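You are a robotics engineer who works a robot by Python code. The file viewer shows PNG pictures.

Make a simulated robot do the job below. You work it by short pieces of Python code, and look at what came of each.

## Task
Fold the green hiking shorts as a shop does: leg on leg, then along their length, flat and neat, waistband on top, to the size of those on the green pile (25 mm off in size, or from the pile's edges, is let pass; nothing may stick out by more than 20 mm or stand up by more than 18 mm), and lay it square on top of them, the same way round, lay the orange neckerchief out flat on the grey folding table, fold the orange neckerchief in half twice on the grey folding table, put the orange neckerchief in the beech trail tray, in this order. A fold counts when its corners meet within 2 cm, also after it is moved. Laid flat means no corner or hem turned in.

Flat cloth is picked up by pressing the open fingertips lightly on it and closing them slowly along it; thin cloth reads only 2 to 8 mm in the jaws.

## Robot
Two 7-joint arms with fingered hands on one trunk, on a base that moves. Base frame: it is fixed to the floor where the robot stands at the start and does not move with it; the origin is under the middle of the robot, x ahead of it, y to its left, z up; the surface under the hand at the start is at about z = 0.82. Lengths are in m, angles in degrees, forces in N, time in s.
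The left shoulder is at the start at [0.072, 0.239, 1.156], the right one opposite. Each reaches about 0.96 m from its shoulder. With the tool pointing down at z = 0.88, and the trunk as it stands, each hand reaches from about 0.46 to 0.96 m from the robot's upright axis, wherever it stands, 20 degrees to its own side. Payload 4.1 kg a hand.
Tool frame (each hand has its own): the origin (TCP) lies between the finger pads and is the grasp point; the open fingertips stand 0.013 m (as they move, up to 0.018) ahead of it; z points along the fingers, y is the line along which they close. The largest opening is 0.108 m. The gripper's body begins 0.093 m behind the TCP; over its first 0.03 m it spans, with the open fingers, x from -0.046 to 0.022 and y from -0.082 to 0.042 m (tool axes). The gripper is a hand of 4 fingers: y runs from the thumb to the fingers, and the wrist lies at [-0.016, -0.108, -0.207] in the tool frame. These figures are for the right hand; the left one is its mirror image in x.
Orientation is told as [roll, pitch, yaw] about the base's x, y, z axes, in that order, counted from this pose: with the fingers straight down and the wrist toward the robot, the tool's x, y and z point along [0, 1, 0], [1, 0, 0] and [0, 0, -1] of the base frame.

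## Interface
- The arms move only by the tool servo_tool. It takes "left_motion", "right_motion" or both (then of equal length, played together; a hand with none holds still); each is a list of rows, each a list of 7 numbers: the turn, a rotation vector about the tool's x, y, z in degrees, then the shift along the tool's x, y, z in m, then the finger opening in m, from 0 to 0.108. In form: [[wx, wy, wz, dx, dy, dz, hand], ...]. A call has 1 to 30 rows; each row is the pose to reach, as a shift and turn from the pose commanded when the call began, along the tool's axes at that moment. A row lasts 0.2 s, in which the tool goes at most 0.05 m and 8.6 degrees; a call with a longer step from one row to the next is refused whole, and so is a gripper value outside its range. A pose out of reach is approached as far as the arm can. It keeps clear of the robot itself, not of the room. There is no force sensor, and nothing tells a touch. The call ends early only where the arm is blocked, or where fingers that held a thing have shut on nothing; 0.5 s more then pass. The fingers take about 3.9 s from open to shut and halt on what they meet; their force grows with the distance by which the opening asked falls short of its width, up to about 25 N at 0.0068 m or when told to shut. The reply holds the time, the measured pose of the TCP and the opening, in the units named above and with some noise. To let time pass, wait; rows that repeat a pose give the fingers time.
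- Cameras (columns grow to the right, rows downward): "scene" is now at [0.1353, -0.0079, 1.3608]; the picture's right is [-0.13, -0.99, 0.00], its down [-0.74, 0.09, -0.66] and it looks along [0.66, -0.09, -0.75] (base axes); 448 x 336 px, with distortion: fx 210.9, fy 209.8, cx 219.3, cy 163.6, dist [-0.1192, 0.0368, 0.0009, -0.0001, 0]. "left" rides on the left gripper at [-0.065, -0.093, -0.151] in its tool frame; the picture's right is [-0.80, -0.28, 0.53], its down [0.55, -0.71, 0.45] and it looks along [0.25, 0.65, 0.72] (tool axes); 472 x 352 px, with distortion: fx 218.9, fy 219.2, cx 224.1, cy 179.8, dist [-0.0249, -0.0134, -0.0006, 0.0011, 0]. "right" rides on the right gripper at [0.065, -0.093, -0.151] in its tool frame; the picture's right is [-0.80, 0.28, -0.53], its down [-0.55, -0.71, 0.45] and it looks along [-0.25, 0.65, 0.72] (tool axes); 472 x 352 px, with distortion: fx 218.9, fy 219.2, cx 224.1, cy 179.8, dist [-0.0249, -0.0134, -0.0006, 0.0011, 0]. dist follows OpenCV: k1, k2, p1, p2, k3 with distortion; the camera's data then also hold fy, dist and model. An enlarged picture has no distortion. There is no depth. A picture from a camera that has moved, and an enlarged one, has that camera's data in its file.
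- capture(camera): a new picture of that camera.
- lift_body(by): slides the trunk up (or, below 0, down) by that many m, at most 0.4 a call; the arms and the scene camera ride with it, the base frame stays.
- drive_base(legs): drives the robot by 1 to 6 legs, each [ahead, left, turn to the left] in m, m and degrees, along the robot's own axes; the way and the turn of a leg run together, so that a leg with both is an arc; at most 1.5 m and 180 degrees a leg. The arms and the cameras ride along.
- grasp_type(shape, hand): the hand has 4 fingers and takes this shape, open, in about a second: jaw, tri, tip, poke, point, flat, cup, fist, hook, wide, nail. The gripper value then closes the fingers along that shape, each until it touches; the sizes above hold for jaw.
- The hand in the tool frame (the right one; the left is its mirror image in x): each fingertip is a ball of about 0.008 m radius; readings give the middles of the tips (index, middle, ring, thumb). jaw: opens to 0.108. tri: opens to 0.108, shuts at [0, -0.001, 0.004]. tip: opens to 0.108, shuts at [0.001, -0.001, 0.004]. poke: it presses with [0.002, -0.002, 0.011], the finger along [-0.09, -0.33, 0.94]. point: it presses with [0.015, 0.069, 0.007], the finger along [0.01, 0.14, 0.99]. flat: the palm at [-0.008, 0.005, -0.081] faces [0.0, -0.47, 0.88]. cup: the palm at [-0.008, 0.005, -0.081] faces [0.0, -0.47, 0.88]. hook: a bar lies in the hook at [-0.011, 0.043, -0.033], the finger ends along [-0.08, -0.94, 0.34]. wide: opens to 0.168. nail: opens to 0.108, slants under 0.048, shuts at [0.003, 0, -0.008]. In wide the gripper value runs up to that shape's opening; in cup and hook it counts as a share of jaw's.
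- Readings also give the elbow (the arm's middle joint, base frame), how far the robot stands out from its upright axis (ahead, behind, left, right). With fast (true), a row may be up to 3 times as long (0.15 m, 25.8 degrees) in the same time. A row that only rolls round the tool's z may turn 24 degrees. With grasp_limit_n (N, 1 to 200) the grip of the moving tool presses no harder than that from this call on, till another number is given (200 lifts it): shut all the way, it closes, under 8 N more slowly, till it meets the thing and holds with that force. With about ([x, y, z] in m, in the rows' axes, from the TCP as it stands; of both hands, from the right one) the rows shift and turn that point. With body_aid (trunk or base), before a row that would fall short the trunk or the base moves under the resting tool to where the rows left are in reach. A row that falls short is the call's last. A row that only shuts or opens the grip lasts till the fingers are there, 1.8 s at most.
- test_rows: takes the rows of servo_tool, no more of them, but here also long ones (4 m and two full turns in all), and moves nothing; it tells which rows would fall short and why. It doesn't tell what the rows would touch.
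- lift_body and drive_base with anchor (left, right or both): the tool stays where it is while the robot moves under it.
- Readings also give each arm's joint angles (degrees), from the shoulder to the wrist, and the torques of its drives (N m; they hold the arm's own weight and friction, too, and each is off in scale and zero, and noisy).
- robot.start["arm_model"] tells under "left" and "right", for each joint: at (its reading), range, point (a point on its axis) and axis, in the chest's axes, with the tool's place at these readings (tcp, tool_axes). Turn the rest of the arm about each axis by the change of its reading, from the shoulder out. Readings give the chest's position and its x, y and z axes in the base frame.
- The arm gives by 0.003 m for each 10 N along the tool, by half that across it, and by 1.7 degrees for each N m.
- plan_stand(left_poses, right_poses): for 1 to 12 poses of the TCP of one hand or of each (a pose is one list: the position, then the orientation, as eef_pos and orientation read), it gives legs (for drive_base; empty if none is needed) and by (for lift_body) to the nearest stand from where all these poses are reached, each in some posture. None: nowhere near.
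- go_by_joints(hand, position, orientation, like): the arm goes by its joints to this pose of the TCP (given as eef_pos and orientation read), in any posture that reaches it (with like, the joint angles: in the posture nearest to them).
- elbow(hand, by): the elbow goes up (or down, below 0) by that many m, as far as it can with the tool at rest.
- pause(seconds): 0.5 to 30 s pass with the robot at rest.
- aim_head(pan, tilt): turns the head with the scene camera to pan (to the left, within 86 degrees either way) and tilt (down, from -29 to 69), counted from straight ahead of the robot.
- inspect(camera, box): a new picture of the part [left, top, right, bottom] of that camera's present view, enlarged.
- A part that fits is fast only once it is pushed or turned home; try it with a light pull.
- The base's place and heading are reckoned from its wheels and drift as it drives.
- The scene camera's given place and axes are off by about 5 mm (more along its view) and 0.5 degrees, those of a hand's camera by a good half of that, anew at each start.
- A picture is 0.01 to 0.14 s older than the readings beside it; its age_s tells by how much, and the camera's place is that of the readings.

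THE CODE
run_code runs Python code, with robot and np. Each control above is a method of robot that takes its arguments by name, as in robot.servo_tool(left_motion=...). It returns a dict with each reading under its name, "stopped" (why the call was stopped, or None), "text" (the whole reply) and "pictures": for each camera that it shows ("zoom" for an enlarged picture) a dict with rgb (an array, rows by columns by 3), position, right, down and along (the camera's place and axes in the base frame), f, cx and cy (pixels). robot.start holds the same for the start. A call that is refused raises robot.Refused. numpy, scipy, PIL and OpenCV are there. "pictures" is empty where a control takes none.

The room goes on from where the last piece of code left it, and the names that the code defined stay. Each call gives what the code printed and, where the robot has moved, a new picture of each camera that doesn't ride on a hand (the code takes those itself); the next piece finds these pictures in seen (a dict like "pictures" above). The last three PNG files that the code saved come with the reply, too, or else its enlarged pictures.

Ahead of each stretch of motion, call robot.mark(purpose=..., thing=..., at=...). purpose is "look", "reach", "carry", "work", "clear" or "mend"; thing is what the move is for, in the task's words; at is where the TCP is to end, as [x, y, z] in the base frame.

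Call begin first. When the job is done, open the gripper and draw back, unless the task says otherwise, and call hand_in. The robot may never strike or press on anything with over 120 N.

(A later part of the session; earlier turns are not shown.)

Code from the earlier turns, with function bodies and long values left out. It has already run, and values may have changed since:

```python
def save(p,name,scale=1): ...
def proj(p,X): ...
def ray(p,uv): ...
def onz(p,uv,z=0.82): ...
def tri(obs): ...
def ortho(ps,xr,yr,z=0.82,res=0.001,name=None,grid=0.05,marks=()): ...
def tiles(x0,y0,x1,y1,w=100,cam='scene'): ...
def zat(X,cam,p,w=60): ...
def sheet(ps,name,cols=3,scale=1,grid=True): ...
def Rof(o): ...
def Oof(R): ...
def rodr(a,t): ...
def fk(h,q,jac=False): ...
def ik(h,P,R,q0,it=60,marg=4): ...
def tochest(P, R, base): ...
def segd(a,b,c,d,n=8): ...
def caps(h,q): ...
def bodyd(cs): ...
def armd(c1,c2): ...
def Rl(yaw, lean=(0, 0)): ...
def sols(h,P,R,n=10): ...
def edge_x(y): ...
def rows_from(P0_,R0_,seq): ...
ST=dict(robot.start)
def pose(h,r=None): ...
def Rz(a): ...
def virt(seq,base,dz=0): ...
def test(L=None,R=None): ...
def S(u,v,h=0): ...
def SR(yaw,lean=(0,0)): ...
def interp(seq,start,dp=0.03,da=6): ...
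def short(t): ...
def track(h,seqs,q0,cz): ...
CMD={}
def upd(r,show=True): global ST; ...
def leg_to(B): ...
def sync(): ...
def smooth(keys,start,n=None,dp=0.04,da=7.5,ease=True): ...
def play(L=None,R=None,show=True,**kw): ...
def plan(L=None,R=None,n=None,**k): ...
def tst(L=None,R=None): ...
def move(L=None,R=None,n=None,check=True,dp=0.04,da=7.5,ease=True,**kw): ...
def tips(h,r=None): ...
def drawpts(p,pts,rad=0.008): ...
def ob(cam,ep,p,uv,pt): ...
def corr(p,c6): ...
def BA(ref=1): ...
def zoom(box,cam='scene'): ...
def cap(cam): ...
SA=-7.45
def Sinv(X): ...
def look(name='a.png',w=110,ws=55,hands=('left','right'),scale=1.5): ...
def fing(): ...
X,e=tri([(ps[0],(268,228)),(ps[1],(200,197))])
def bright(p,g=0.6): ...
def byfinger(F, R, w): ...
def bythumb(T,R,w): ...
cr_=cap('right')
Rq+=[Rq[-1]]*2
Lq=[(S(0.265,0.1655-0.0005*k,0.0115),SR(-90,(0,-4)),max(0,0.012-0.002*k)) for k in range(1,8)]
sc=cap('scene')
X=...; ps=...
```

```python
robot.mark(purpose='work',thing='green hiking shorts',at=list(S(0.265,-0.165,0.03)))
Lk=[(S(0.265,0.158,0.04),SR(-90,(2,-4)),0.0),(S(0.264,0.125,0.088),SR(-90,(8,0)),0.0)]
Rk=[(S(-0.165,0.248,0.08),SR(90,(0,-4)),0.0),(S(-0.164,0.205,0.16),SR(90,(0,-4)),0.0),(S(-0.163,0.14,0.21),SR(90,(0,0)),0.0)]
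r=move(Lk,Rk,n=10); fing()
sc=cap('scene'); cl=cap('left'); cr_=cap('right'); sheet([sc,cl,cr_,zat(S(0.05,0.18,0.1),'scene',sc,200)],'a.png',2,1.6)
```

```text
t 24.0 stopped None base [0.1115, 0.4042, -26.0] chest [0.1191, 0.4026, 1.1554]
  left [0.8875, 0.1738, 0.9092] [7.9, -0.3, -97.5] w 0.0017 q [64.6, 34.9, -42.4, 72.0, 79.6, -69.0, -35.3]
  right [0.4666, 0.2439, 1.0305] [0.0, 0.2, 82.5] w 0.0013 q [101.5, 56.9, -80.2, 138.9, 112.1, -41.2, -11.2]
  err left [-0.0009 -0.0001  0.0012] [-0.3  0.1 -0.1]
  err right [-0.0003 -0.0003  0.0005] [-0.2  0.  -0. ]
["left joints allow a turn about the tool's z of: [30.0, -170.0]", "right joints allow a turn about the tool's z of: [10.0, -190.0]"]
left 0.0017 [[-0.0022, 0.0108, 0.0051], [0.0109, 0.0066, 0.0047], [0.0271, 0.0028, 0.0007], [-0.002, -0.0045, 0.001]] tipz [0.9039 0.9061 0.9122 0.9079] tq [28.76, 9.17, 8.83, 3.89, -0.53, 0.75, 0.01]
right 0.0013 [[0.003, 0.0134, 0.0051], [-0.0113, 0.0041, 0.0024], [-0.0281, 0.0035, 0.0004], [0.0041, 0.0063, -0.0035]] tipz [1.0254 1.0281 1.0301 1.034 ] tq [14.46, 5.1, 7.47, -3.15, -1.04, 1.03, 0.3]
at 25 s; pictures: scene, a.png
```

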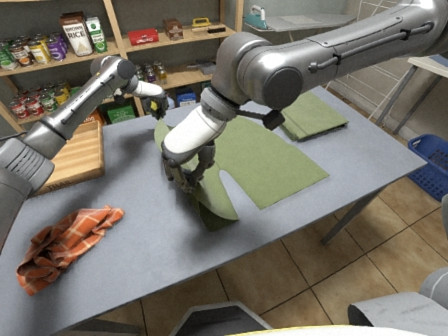

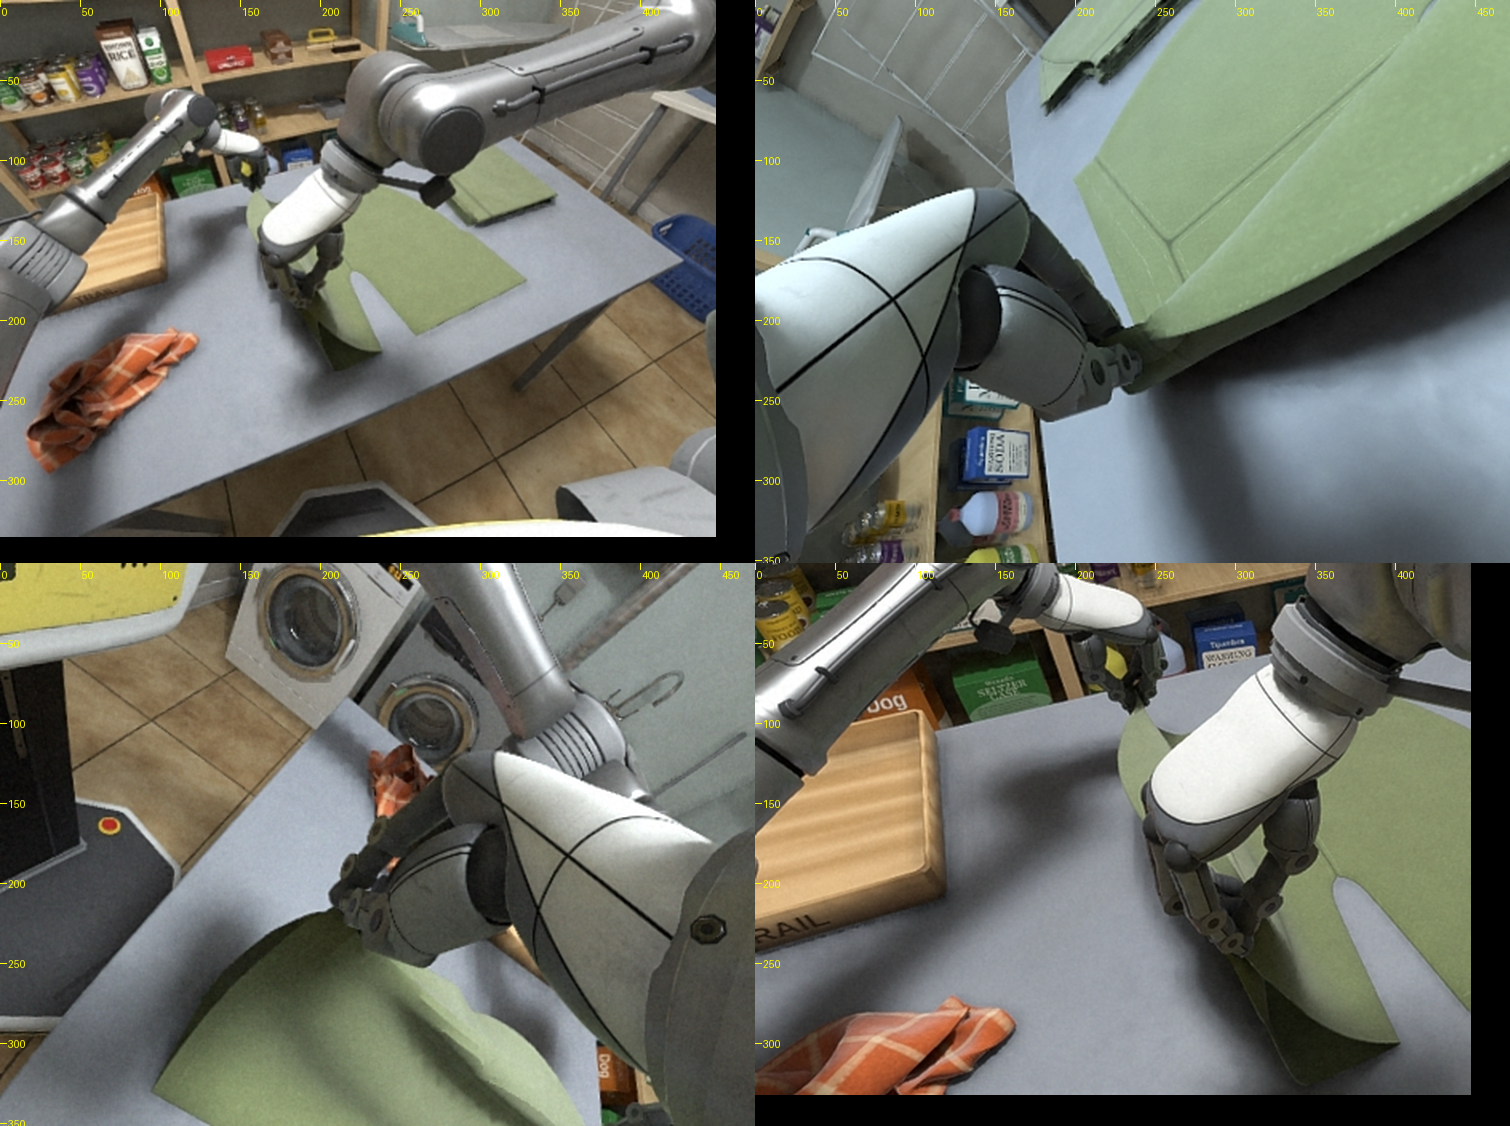

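```python
ps=[]
for h,ws in(('left',45),('right',70)):
    X=pose(h)[0]-[0,0,0.015]; c=cap(h); ps+=[bright(zat(X,h,c,130),0.7),bright(zat(X,'scene',sc,ws),0.7)]
sheet(ps,'a.png',2,1.5)
```

```text
at 25 s; pictures: a.png
```

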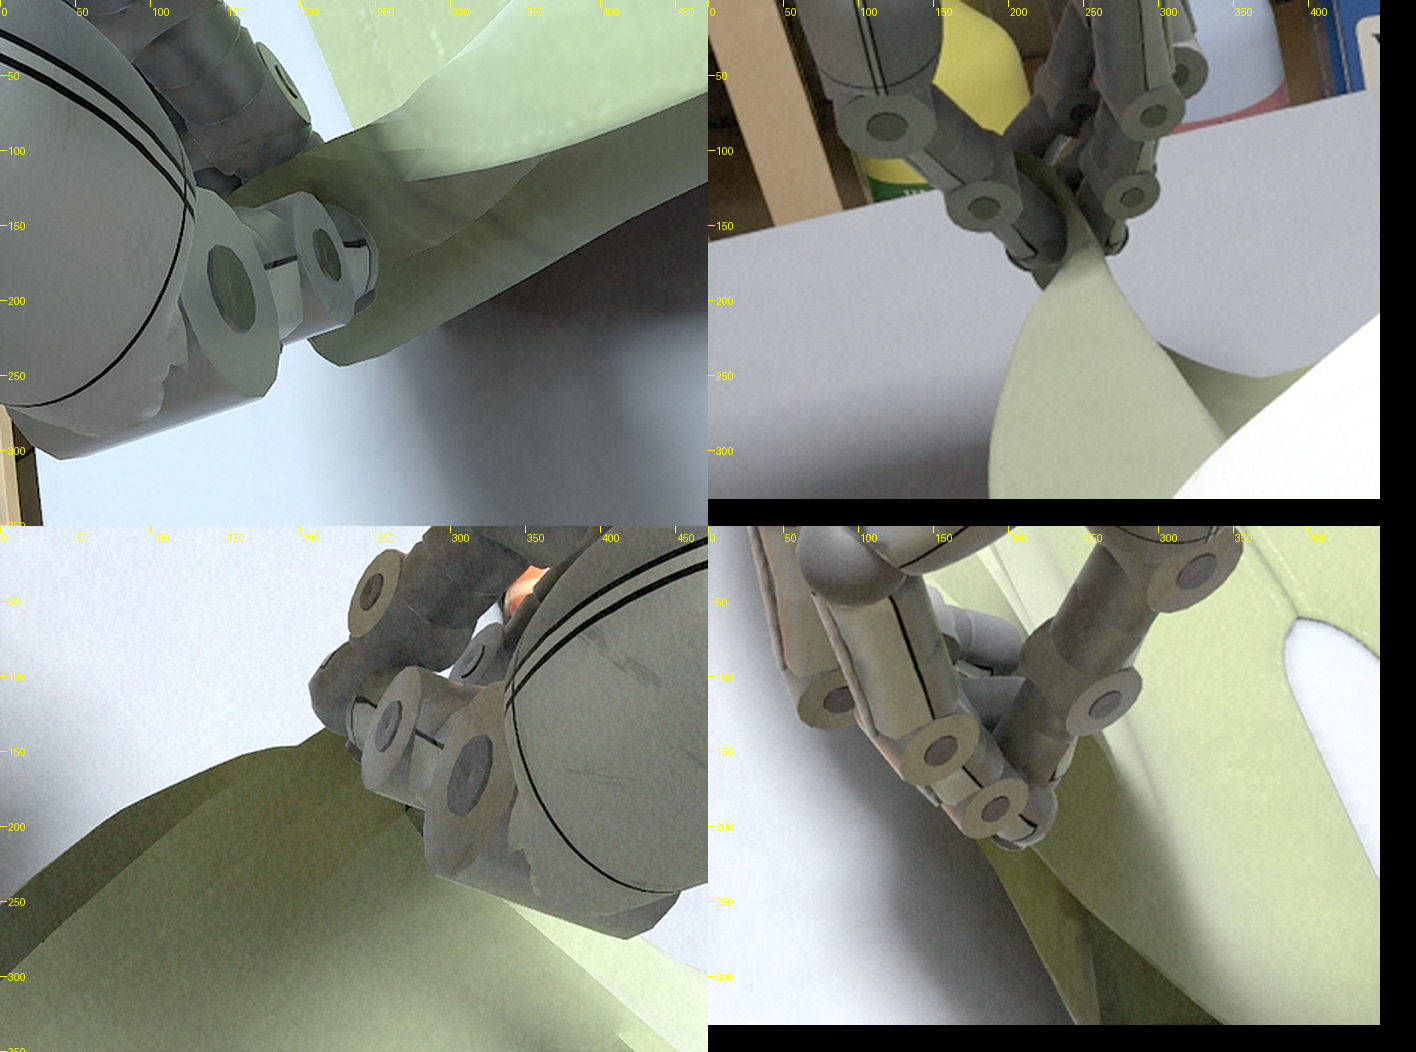

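```python
def drive_to(B,**kw):
    b0=ST['robot x, y, heading']
    r=upd(robot.drive_base(legs=[leg_to(B)],**kw)); 
    for h in('left','right'): CMD[h]=(*pose(h),CMD[h][2])
    return r
b=ST['robot x, y, heading']; d=Rz(SA)@np.array([0,-0.25,0])
r=drive_to((b[0]+d[0],b[1]+d[1],b[2])); fing()
def views(name='a.png',X=None,w=200):
    global sc,cl,cr_
    sc=cap('scene'); cl=cap('left'); cr_=cap('right'); sheet([sc,cl,cr_,zat(X if X is not None else (pose('left')[0]+pose('right')[0])/2,'scene',sc,w)],name,2,1.6)
views(X=S(0.05,-0.1,0.05),w=220)
print(Sinv(pose('left')[0]),Sinv(pose('right')[0]))
```

```text
t 27.4 stopped None base [0.0804, 0.158, -25.7] chest [0.087, 0.1561, 1.1554]
  left [0.8556, -0.0722, 0.9092] [8.1, 0.1, -97.5] w 0.0017 q [64.7, 34.9, -42.6, 72.0, 79.3, -69.1, -35.2]
  right [0.434, -0.0028, 1.0306] [0.0, 0.2, 82.5] w 0.0 q [101.5, 57.0, -80.2, 139.0, 112.1, -41.2, -11.2]
left 0.0017 [[-0.0022, 0.0108, 0.0051], [0.0105, 0.0055, 0.0043], [0.0271, 0.0028, 0.0007], [-0.002, -0.0045, 0.001]] tipz [0.9038 0.9064 0.9123 0.9079] tq [29.0, 9.54, 8.98, 4.43, -0.59, 0.89, 0.04]
right 0.0 [[0.0107, 0.0106, 0.005], [-0.011, -0.0006, -0.0007], [-0.0278, 0.0029, -0.0001], [0.0044, 0.0071, -0.0018]] tipz [1.0256 1.0313 1.0307 1.0324] tq [14.7, 5.56, 7.22, -2.92, -1.22, 1.04, 0.29]
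[ 0.2634 -0.1233  0.0892] [-0.1636 -0.1091  0.2106]
at 28 s; pictures: scene, a.png
```

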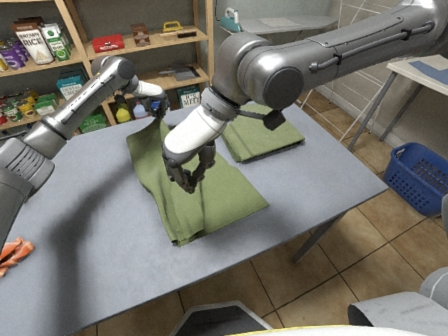

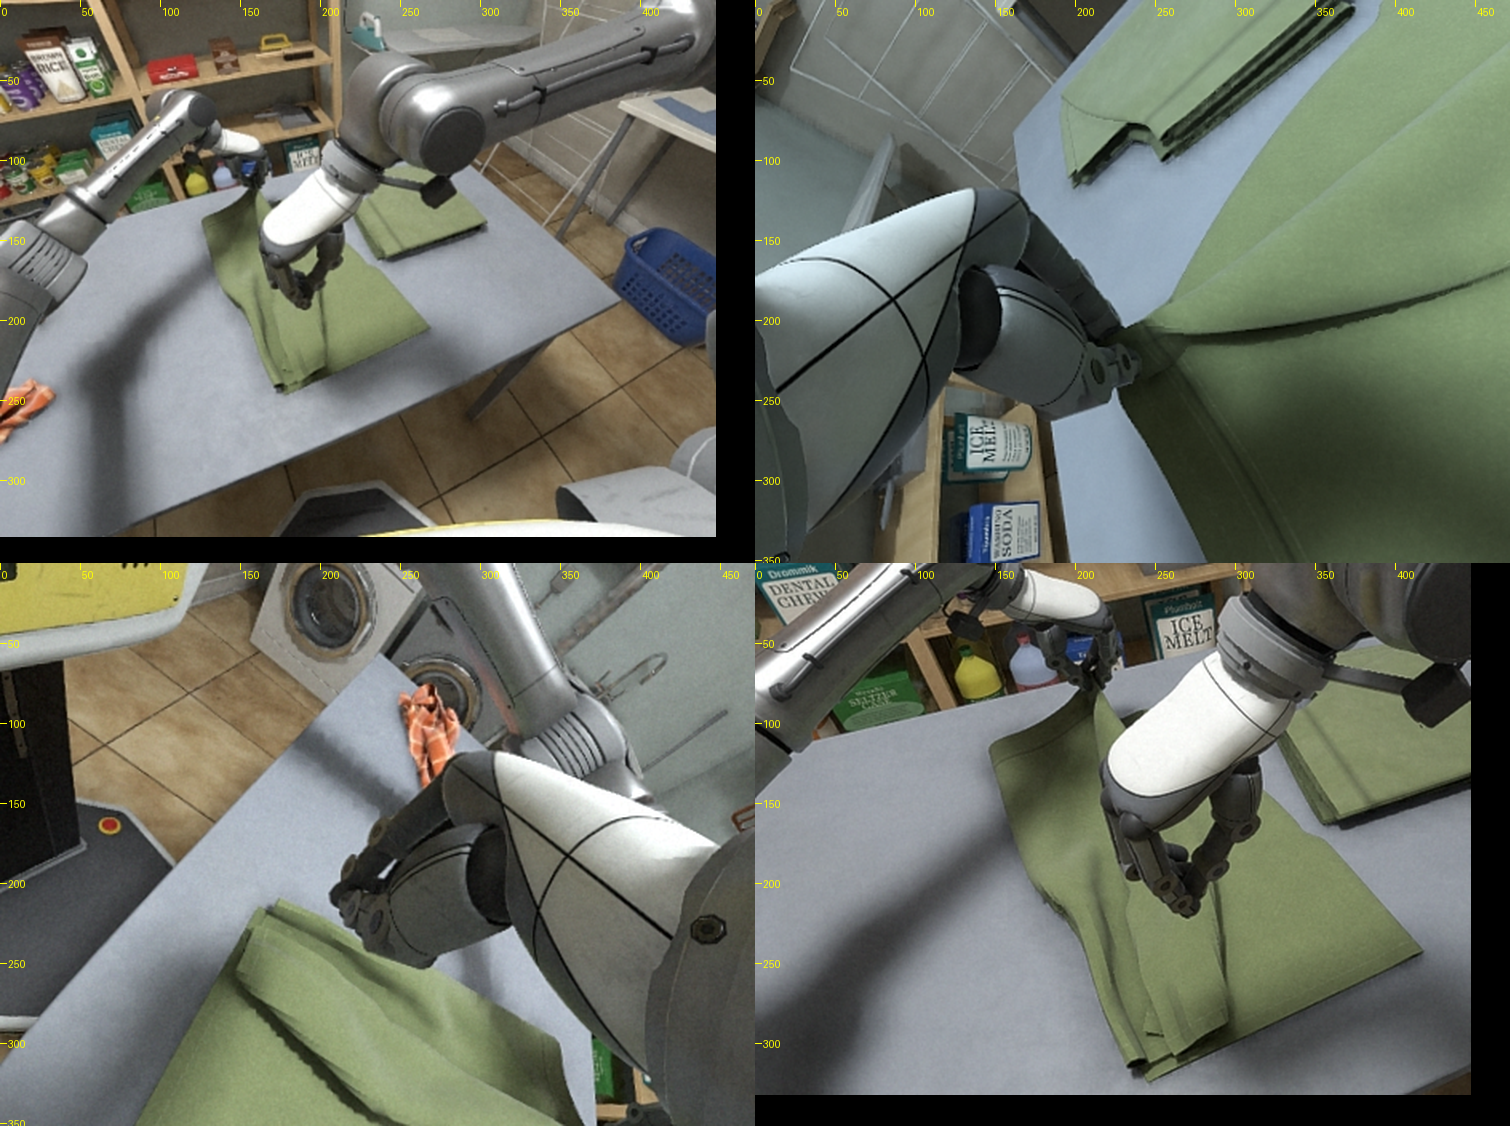

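```python
T2=tiles(110,95,300,265,w=70)
ortho([sc]+T2,(0.33,0.98),(-0.3,0.25),z=0.827,name='a.png',res=0.0007)
T2r=tiles(90,180,400,352,w=120,cam='right')
ortho([cr_]+T2r,(0.33,0.98),(-0.3,0.25),z=0.827,name='b.png',res=0.0007)
ps=[bright(zat([0.43,0.04,0.83],'scene',sc,55),0.9),bright(zat([0.43,0.04,0.83],'right',cr_,80),0.9),bright(zat([0.55,0.04,0.83],'right',cr_,200),0.9),bright(zat([0.85,-0.07,0.89],'scene',sc,50),0.8)]
sheet(ps,'c.png',2,1.6)
```

```text
at 28 s; pictures: a.png, b.png, c.png
```

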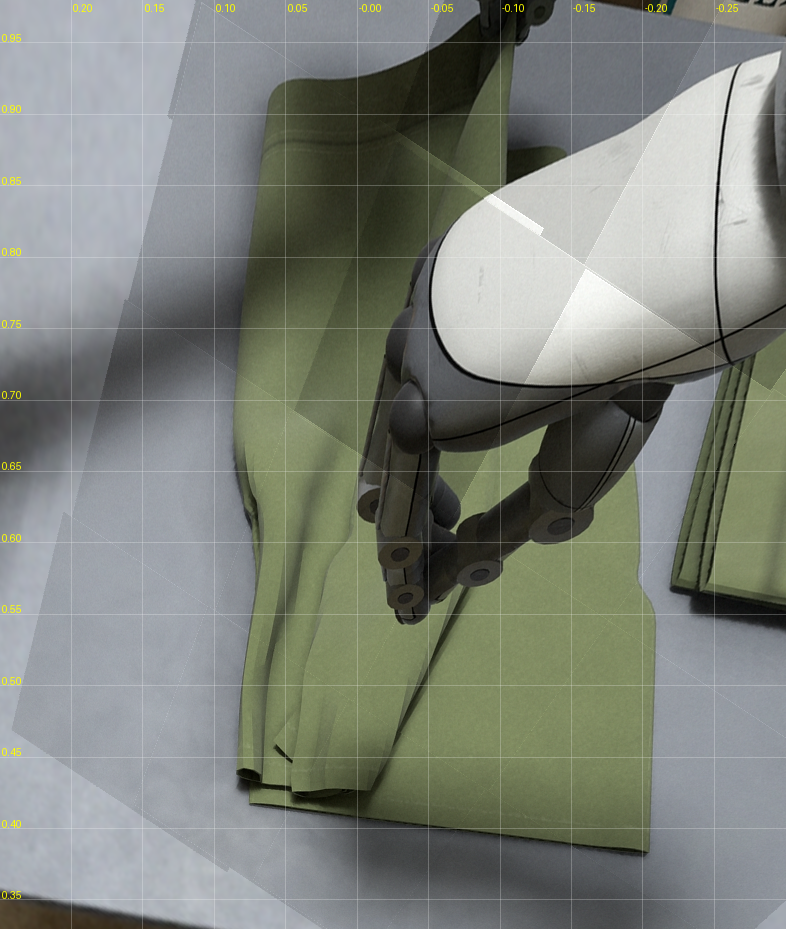

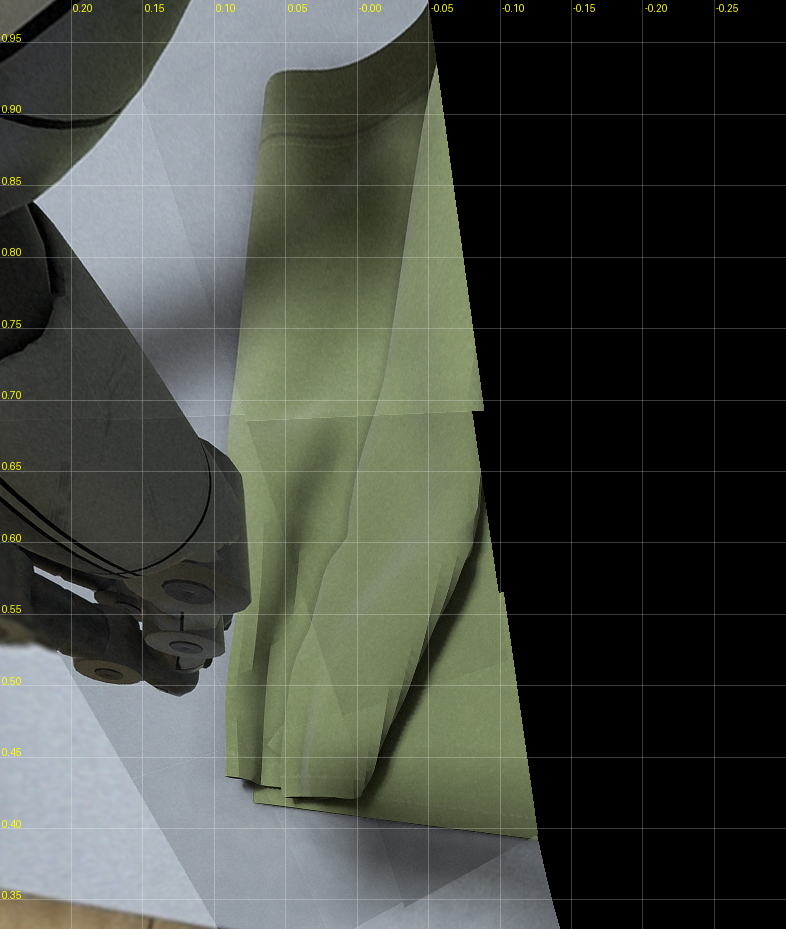

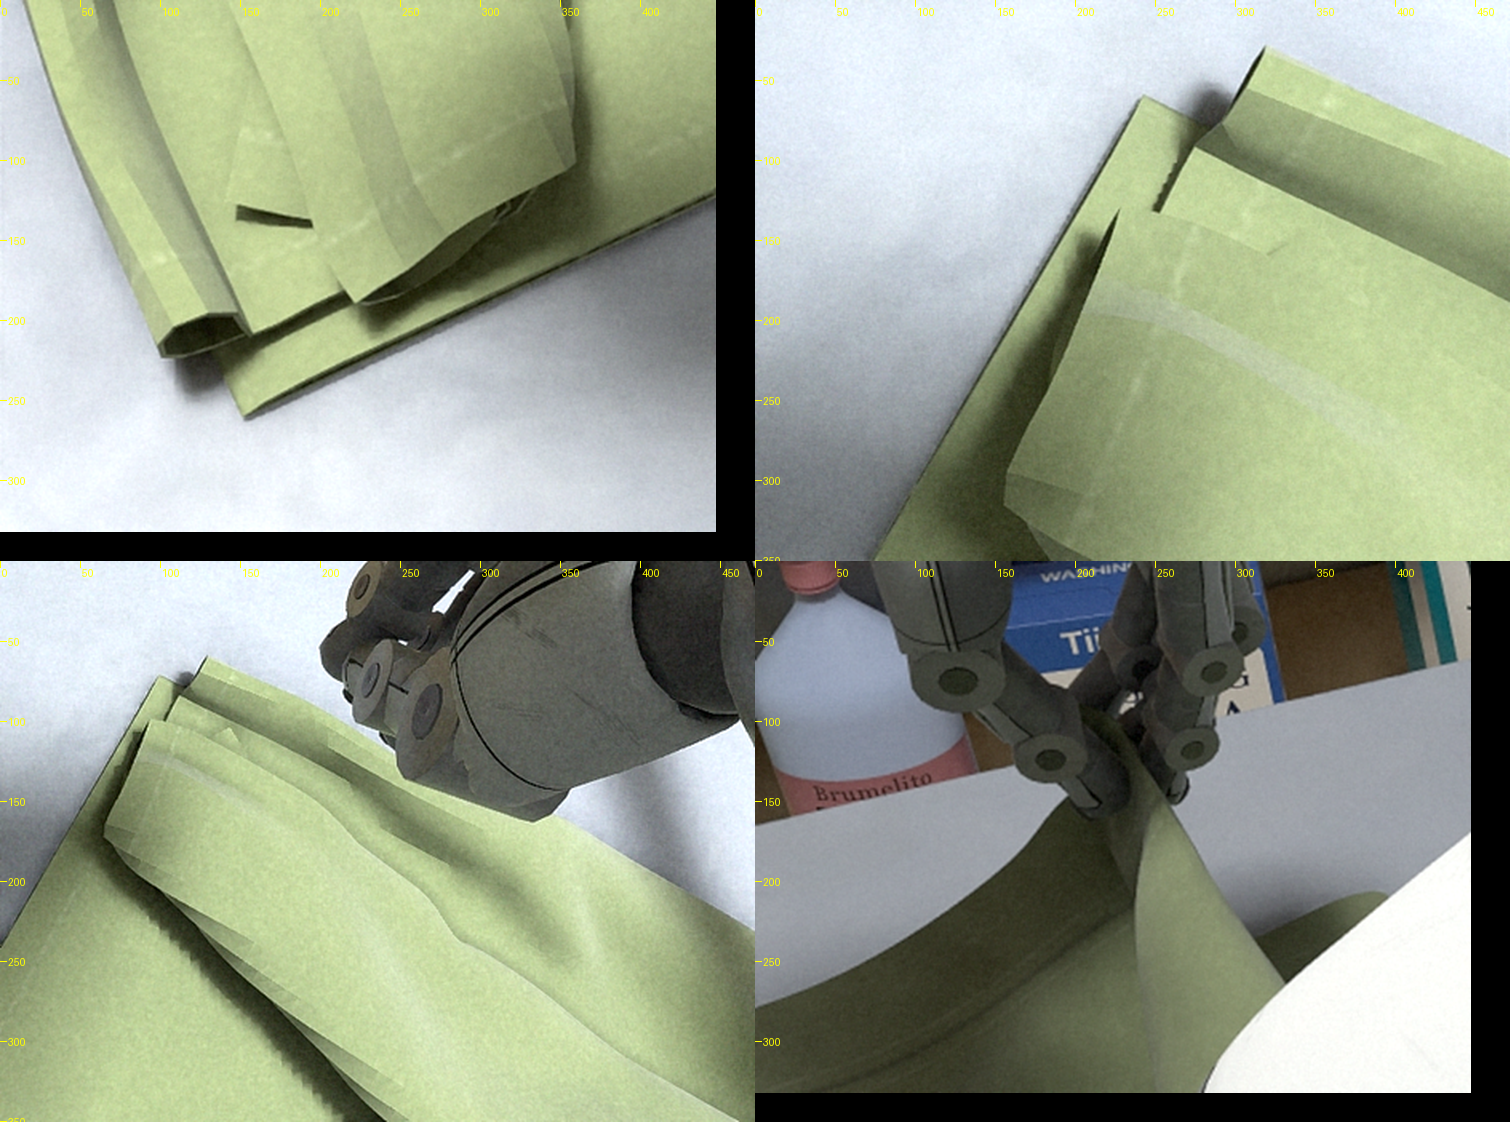

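```python
for n,a,b in (('A',(222,188),(227,130)),('B',(143,130),(322,159)),('C',(359,102),(156,315)),('D',(101,222),(319,29)),('E',(153,262),(242,60))):
    X,e=tri([(ps[0],a),(ps[1],b)]); print(n,X,Sinv(X),e)
def contrast(p,lo=2,hi=99):
    q=dict(p); a=p['rgb'].astype(float); g=a[...,1]; l,h=np.percentile(g,[lo,hi]); q['rgb']=(np.clip((a-l*0.8)/(h-l*0.8),0,1)*255).astype(np.uint8); return q
pz=[contrast(zat([0.435,0.025,0.835],'scene',sc,36)),contrast(zat([0.50,0.03,0.835],'scene',sc,50)),contrast(zat([0.445,0.03,0.835],'right',cr_,60)),contrast(zat([0.52,0.03,0.835],'right',cr_,90))]
sheet(pz,'a.png',2,1.6)
zz=zat([0.385,-0.2,0.825],'scene',sc,50); sheet([zz],'b.png',1,1.5)
```

```text
A [0.4203 0.0466 0.8404] [-0.1836 -0.062   0.0204] [array([1.8, 1.3]), array([ 2.7, -0.4])]
B [0.4562 0.0574 0.8251] [-0.1494 -0.0465  0.0051] [array([9.9, 8. ]), array([14.9, -2.1])]
C [ 0.4204 -0.0058  0.8427] [-0.1768 -0.1138  0.0227] [array([1. , 0.7]), array([ 1.7, -0.4])]
D [0.4332 0.0851 0.841 ] [-0.1758 -0.0221  0.021 ] [array([-1.6, -1.4]), array([-2.4,  0.2])]
E [0.4196 0.0758 0.8209] [-0.1881 -0.0331  0.0009] [array([0.1, 0.1]), array([ 0.2, -0. ])]
at 28 s; pictures: a.png, b.png
```

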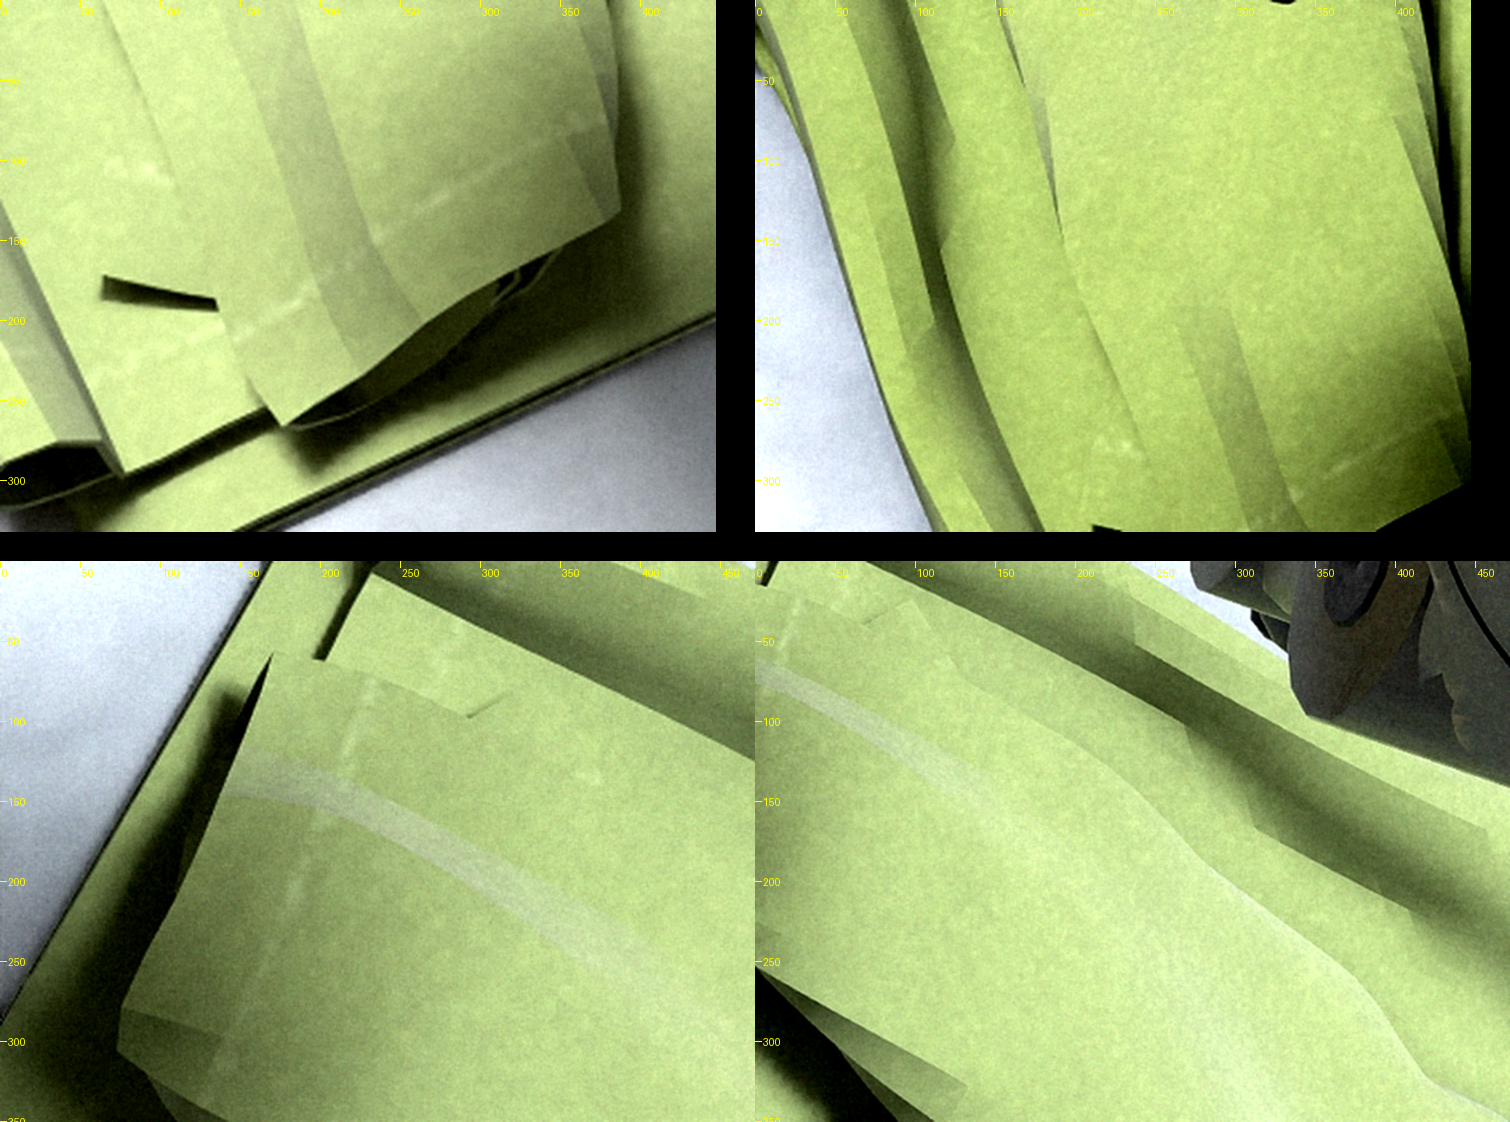

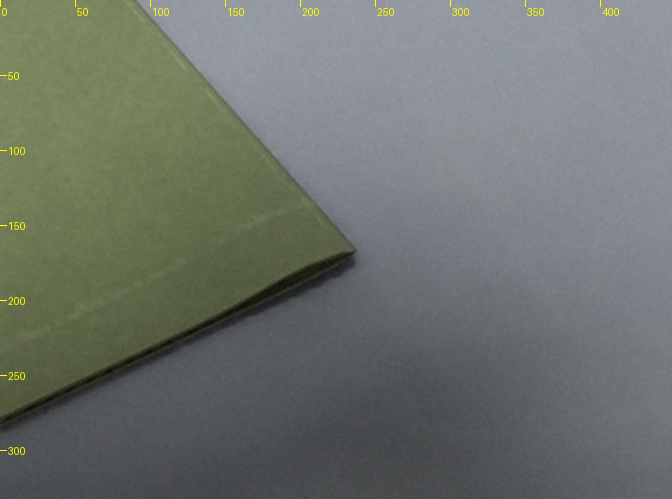

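```python
print('hemR now',Sinv(onz(zz,(237,167),0.8266)))
robot.mark(purpose='mend',thing='green hiking shorts',at=list(S(-0.168,-0.09,0.022)))
r=upd(robot.grasp_type(shape='tip',hand='right')); CMD['right']=(CMD['right'][0],CMD['right'][1],0.108); fing()
Rk=[byfinger(S(-0.160,-0.050,0.09),SR(90,(0,-20)),0.05),byfinger(S(-0.160,-0.051,0.05),SR(90,(0,-25)),0.036)]
print(tst(*plan(None,Rk)))
```

```text
hemR now [-0.1878 -0.3156  0.0066]
t 29.0 stopped None base [0.0803, 0.1581, -25.7] chest [0.087, 0.1559, 1.1554]
  left [0.8556, -0.0721, 0.9091] [8.1, 0.1, -97.5] w 0.0017 q [64.7, 34.9, -42.6, 72.0, 79.3, -69.1, -35.2]
  right [0.4341, -0.0028, 1.0305] [0.0, 0.2, 82.5] w 0.102 q [101.5, 57.0, -80.2, 139.0, 112.1, -41.2, -11.2]
left 0.0017 [[-0.0022, 0.0108, 0.0051], [0.0105, 0.0055, 0.0043], [0.0271, 0.0028, 0.0007], [-0.002, -0.0045, 0.001]] tipz [0.9037 0.9063 0.9122 0.9078] tq [29.56, 8.97, 8.98, 4.05, -0.56, 0.83, 0.03]
right 0.102 [[0.0021, 0.0562, 0.0051], [-0.0098, -0.0051, -0.049], [-0.0274, -0.0101, -0.0556], [-0.0069, -0.0584, 0.002]] tipz [1.0252 1.0795 1.0861 1.0287] tq [14.42, 5.99, 7.59, -3.59, -1.14, 1.03, 0.28]
every row is in reach
at 29 s; pictures: scene
```

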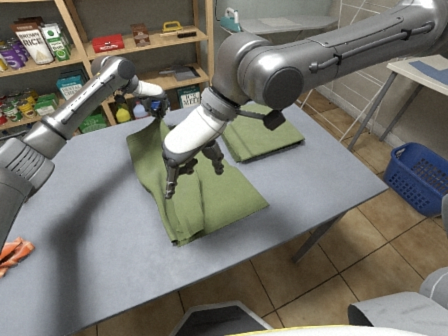

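```python
Rk=[byfinger(S(-0.163,-0.050,0.09),SR(90,(0,-20)),0.05),byfinger(S(-0.163,-0.051,0.042),SR(90,(0,-25)),0.036)]
r=move(None,Rk,n=13); fing()
def rview(h='right',name='a.png',w=130,ws=50,X=None,g=0.8,draw=True):
    global sc,cr_,cl,ps
    sc=cap('scene'); c=cap(h); X=pose(h)[0] if X is None else X
    ps=[bright(zat(X,h,c,w),g),bright(zat(X,'scene',sc,ws),g)]
    sheet([drawpts(p,tips(h)) if draw else p for p in ps]+[c,sc],name,2,1.5)
rview(X=S(-0.165,-0.07,0.03))
```

```text
t 32.1 stopped None base [0.0804, 0.1581, -25.7] chest [0.0876, 0.1566, 1.1564]
  left [0.8559, -0.0715, 0.909] [8.1, 0.0, -97.5] w 0.0017 q [64.6, 34.9, -42.6, 72.0, 79.3, -69.0, -35.2]
  right [0.4392, 0.0345, 0.8755] [0.2, 25.2, 82.4] w 0.036 q [101.9, 29.3, -100.2, 132.8, 80.2, -50.4, 16.6]
  err right [-0.0002  0.0007 -0.0004] [-0.2  0.2 -0.2]
["right joints allow a turn about the tool's z of: [130.0, -160.0]"]
left 0.0017 [[-0.0022, 0.0108, 0.0051], [0.0105, 0.0055, 0.0043], [0.0271, 0.0028, 0.0007], [-0.002, -0.0045, 0.001]] tipz [0.9036 0.9062 0.9121 0.9077] tq [28.8, 9.08, 9.2, 4.17, -0.59, 0.85, 0.08]
right 0.036 [[-0.0004, 0.0235, 0.004], [-0.0089, -0.0039, -0.0515], [-0.0267, -0.0069, -0.0601], [-0.003, -0.0243, 0.0022]] tipz [0.8619 0.9237 0.9327 0.8838] tq [14.84, 8.91, 6.87, -1.43, -1.31, 0.39, 0.26]
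at 32 s; pictures: scene, a.png
```

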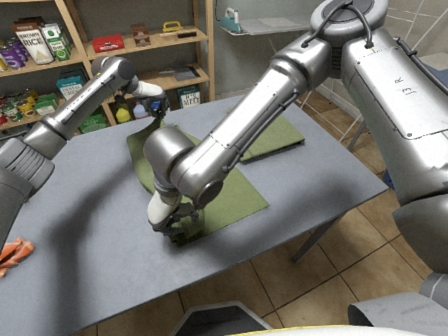

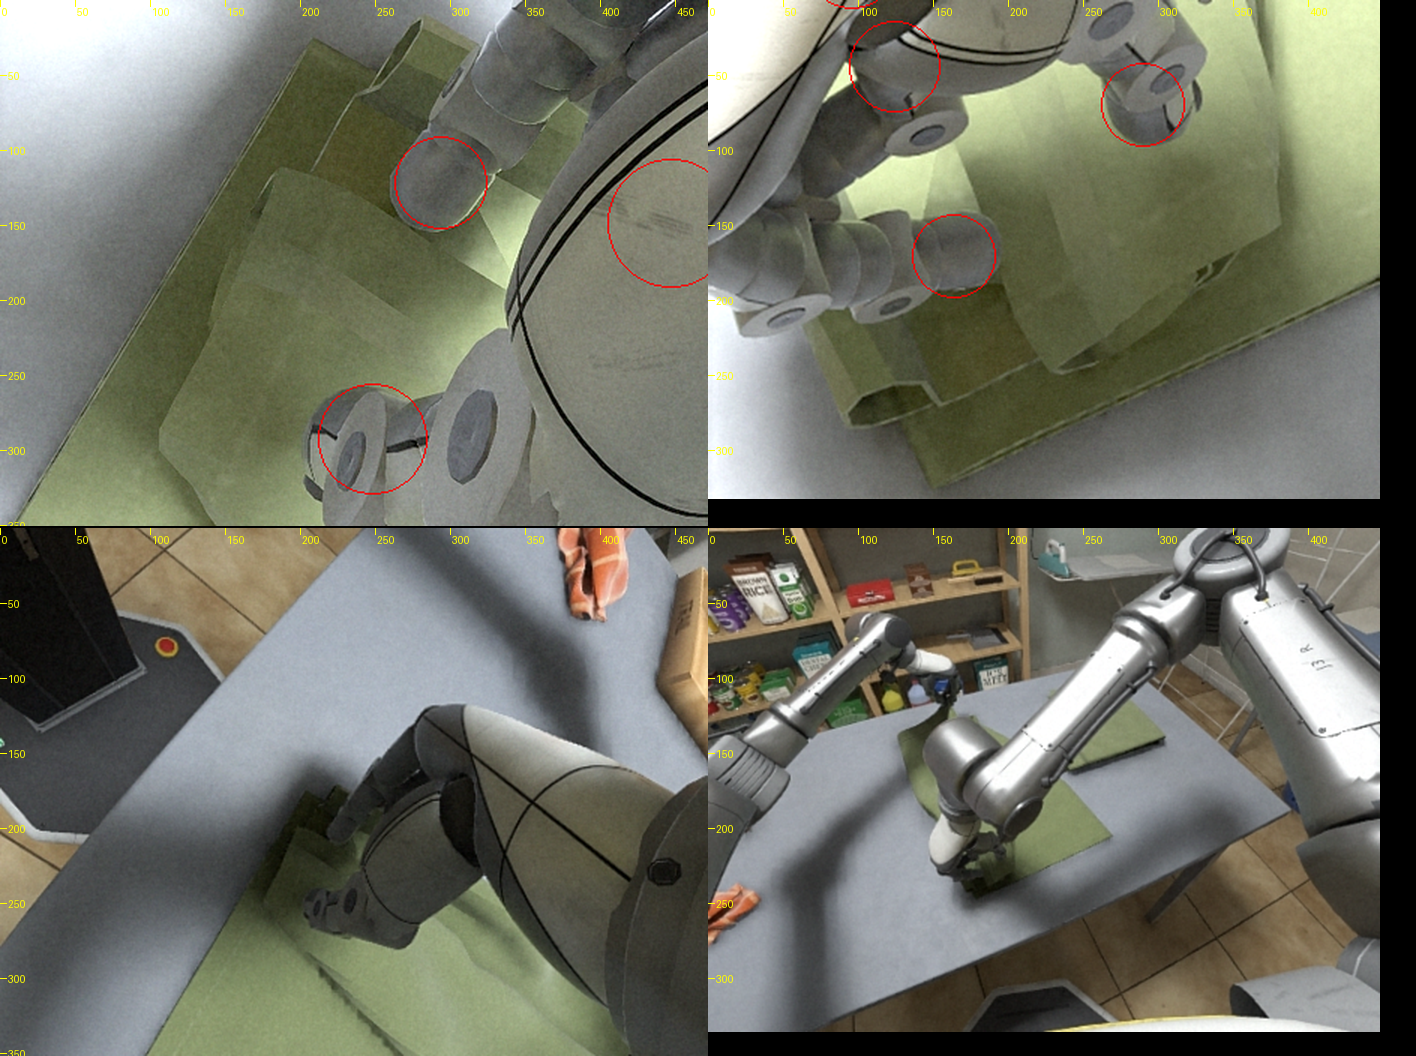

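```python
Rr=SR(90,(0,-25)); U=-0.166
Rq=[byfinger(S(U,-0.051,h),Rr,0.036) for h in (0.032,0.022,0.0160,0.0150)]
Rq+=[byfinger(S(U,v,0.0150),Rr,w) for v,w in ((-0.056,0.036),(-0.062,0.033),(-0.068,0.029),(-0.074,0.025),(-0.079,0.020),(-0.083,0.016))]
r=play(None,Rq); fing(); rview(X=S(-0.165,-0.08,0.02),draw=False)
```

```text
t 34.6 stopped None base [0.0803, 0.1581, -25.7] chest [0.0874, 0.1565, 1.1554]
  left [0.8558, -0.0715, 0.909] [8.1, 0.0, -97.5] w 0.0017 q [64.7, 34.9, -42.6, 72.1, 79.3, -69.1, -35.2]
  right [0.4338, 0.0123, 0.8445] [0.2, 25.1, 82.4] w 0.0149 q [98.4, 30.9, -104.3, 133.5, 74.1, -49.3, 16.6]
  err right [ 0.0003  0.0008 -0.0002] [-0.1  0.2 -0.2]
["right joints allow a turn about the tool's z of: [130.0, -200.0]"]
left 0.0017 [[-0.0022, 0.0108, 0.0051], [0.0105, 0.0055, 0.0043], [0.0271, 0.0028, 0.0007], [-0.002, -0.0045, 0.001]] tipz [0.9036 0.9062 0.9121 0.9077] tq [29.51, 9.15, 9.04, 3.95, -0.6, 0.89, 0.1]
right 0.0149 [[0.0059, 0.006, 0.0017], [-0.0099, -0.0031, -0.0629], [-0.0272, -0.0051, -0.0704], [0.0016, -0.0096, 0.0012]] tipz [0.8404 0.9027 0.9103 0.8475] tq [15.26, 6.97, 6.73, -1.06, -1.08, 0.34, 0.25]
at 35 s; pictures: scene, a.png
```

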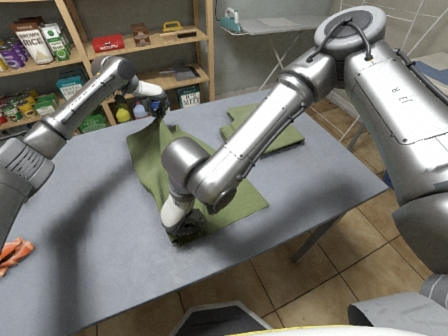

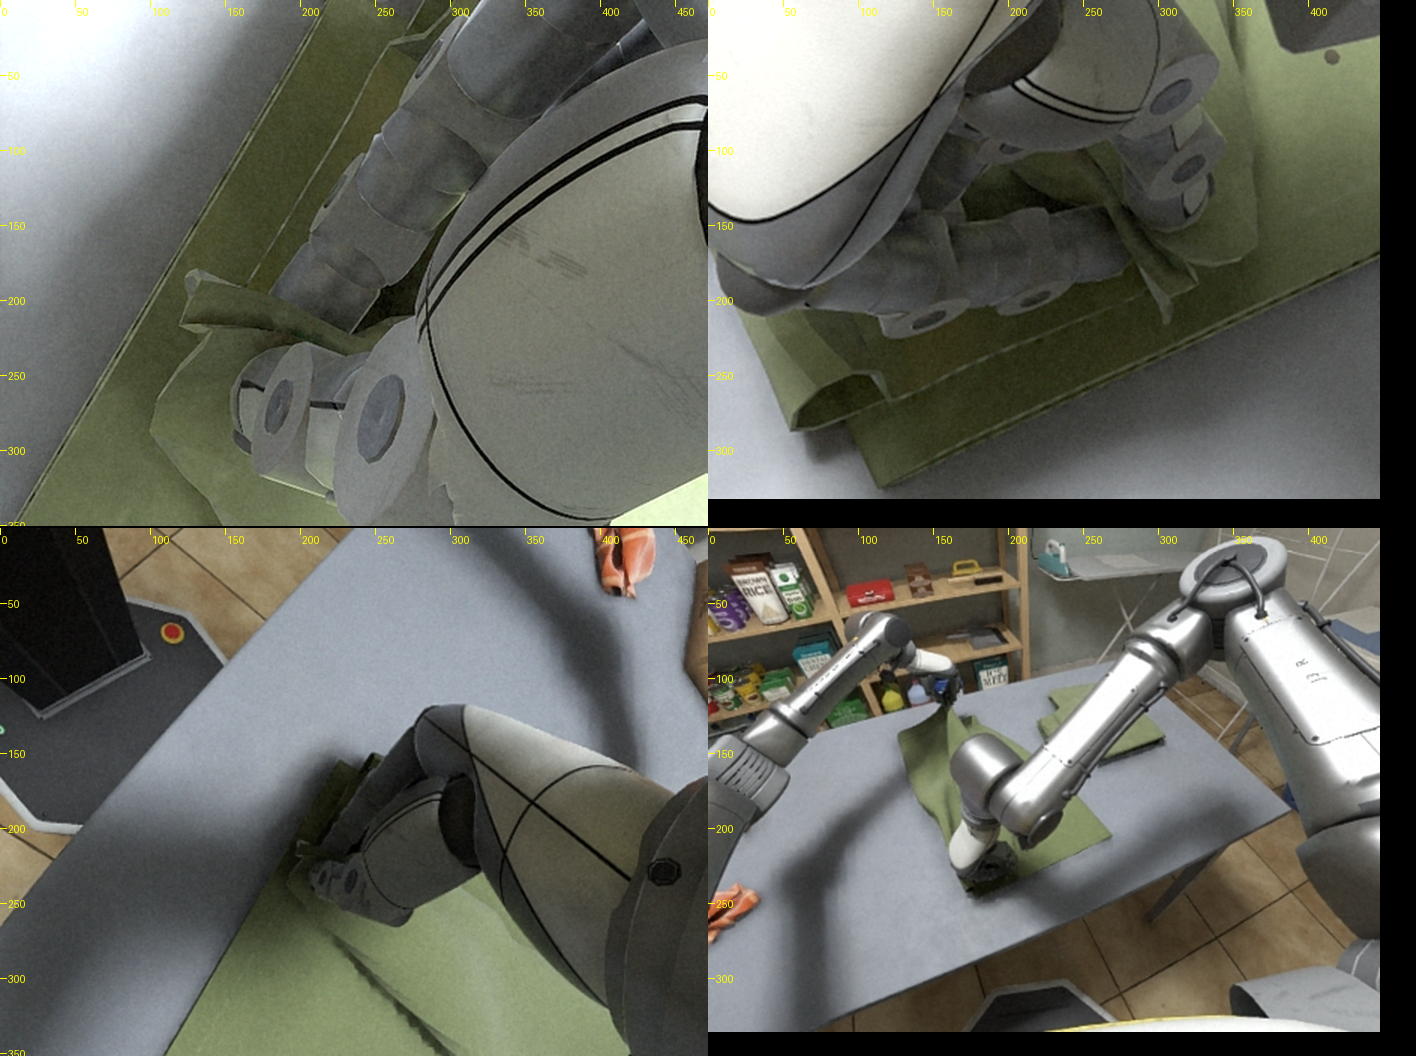

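```python
Rq=[byfinger(S(U,-0.083,0.0145),SR(90,(0,l)),w) for l,w in ((-19,0.016),(-13,0.016),(-10,0.016))]
P,R_,_=Rq[-1]; Rq+=[(P,R_,0.008),(P,R_,0.0),(P,R_,0.0)]
r=play(None,Rq,grasp_limit_n=12); fing(); rview(X=S(-0.165,-0.09,0.02),w=100,ws=40,draw=False,g=0.7)
```

```text
t 37.9 stopped None base [0.0803, 0.1581, -25.7] chest [0.087, 0.1563, 1.1554]
  left [0.8556, -0.0718, 0.9091] [8.1, 0.0, -97.5] w 0.0017 q [64.7, 34.9, -42.6, 72.0, 79.3, -69.1, -35.2]
  right [0.4328, 0.0098, 0.8415] [0.2, 10.2, 82.5] w 0.0 q [90.4, 40.5, -103.2, 135.8, 68.2, -38.5, 10.4]
  err right [-0.0004  0.0004  0.0008] [-0.2  0.2 -0.1]
["right joints allow a turn about the tool's z of: [50.0, -200.0]"]
left 0.0017 [[-0.0022, 0.0108, 0.0051], [0.0105, 0.0055, 0.0043], [0.0271, 0.0028, 0.0007], [-0.002, -0.0045, 0.001]] tipz [0.9037 0.9063 0.9122 0.9078] tq [29.46, 9.02, 9.09, 4.09, -0.6, 0.85, 0.06]
right 0.0 [[0.0008, 0.0069, 0.0047], [-0.0086, -0.004, -0.0582], [-0.0275, -0.0059, -0.0671], [0.0019, -0.0095, 0.0051]] tipz [0.8357 0.8995 0.9085 0.8382] tq [15.56, 7.16, 6.45, -0.58, -1.22, 0.53, 0.17]
at 38 s; pictures: scene, a.png
```

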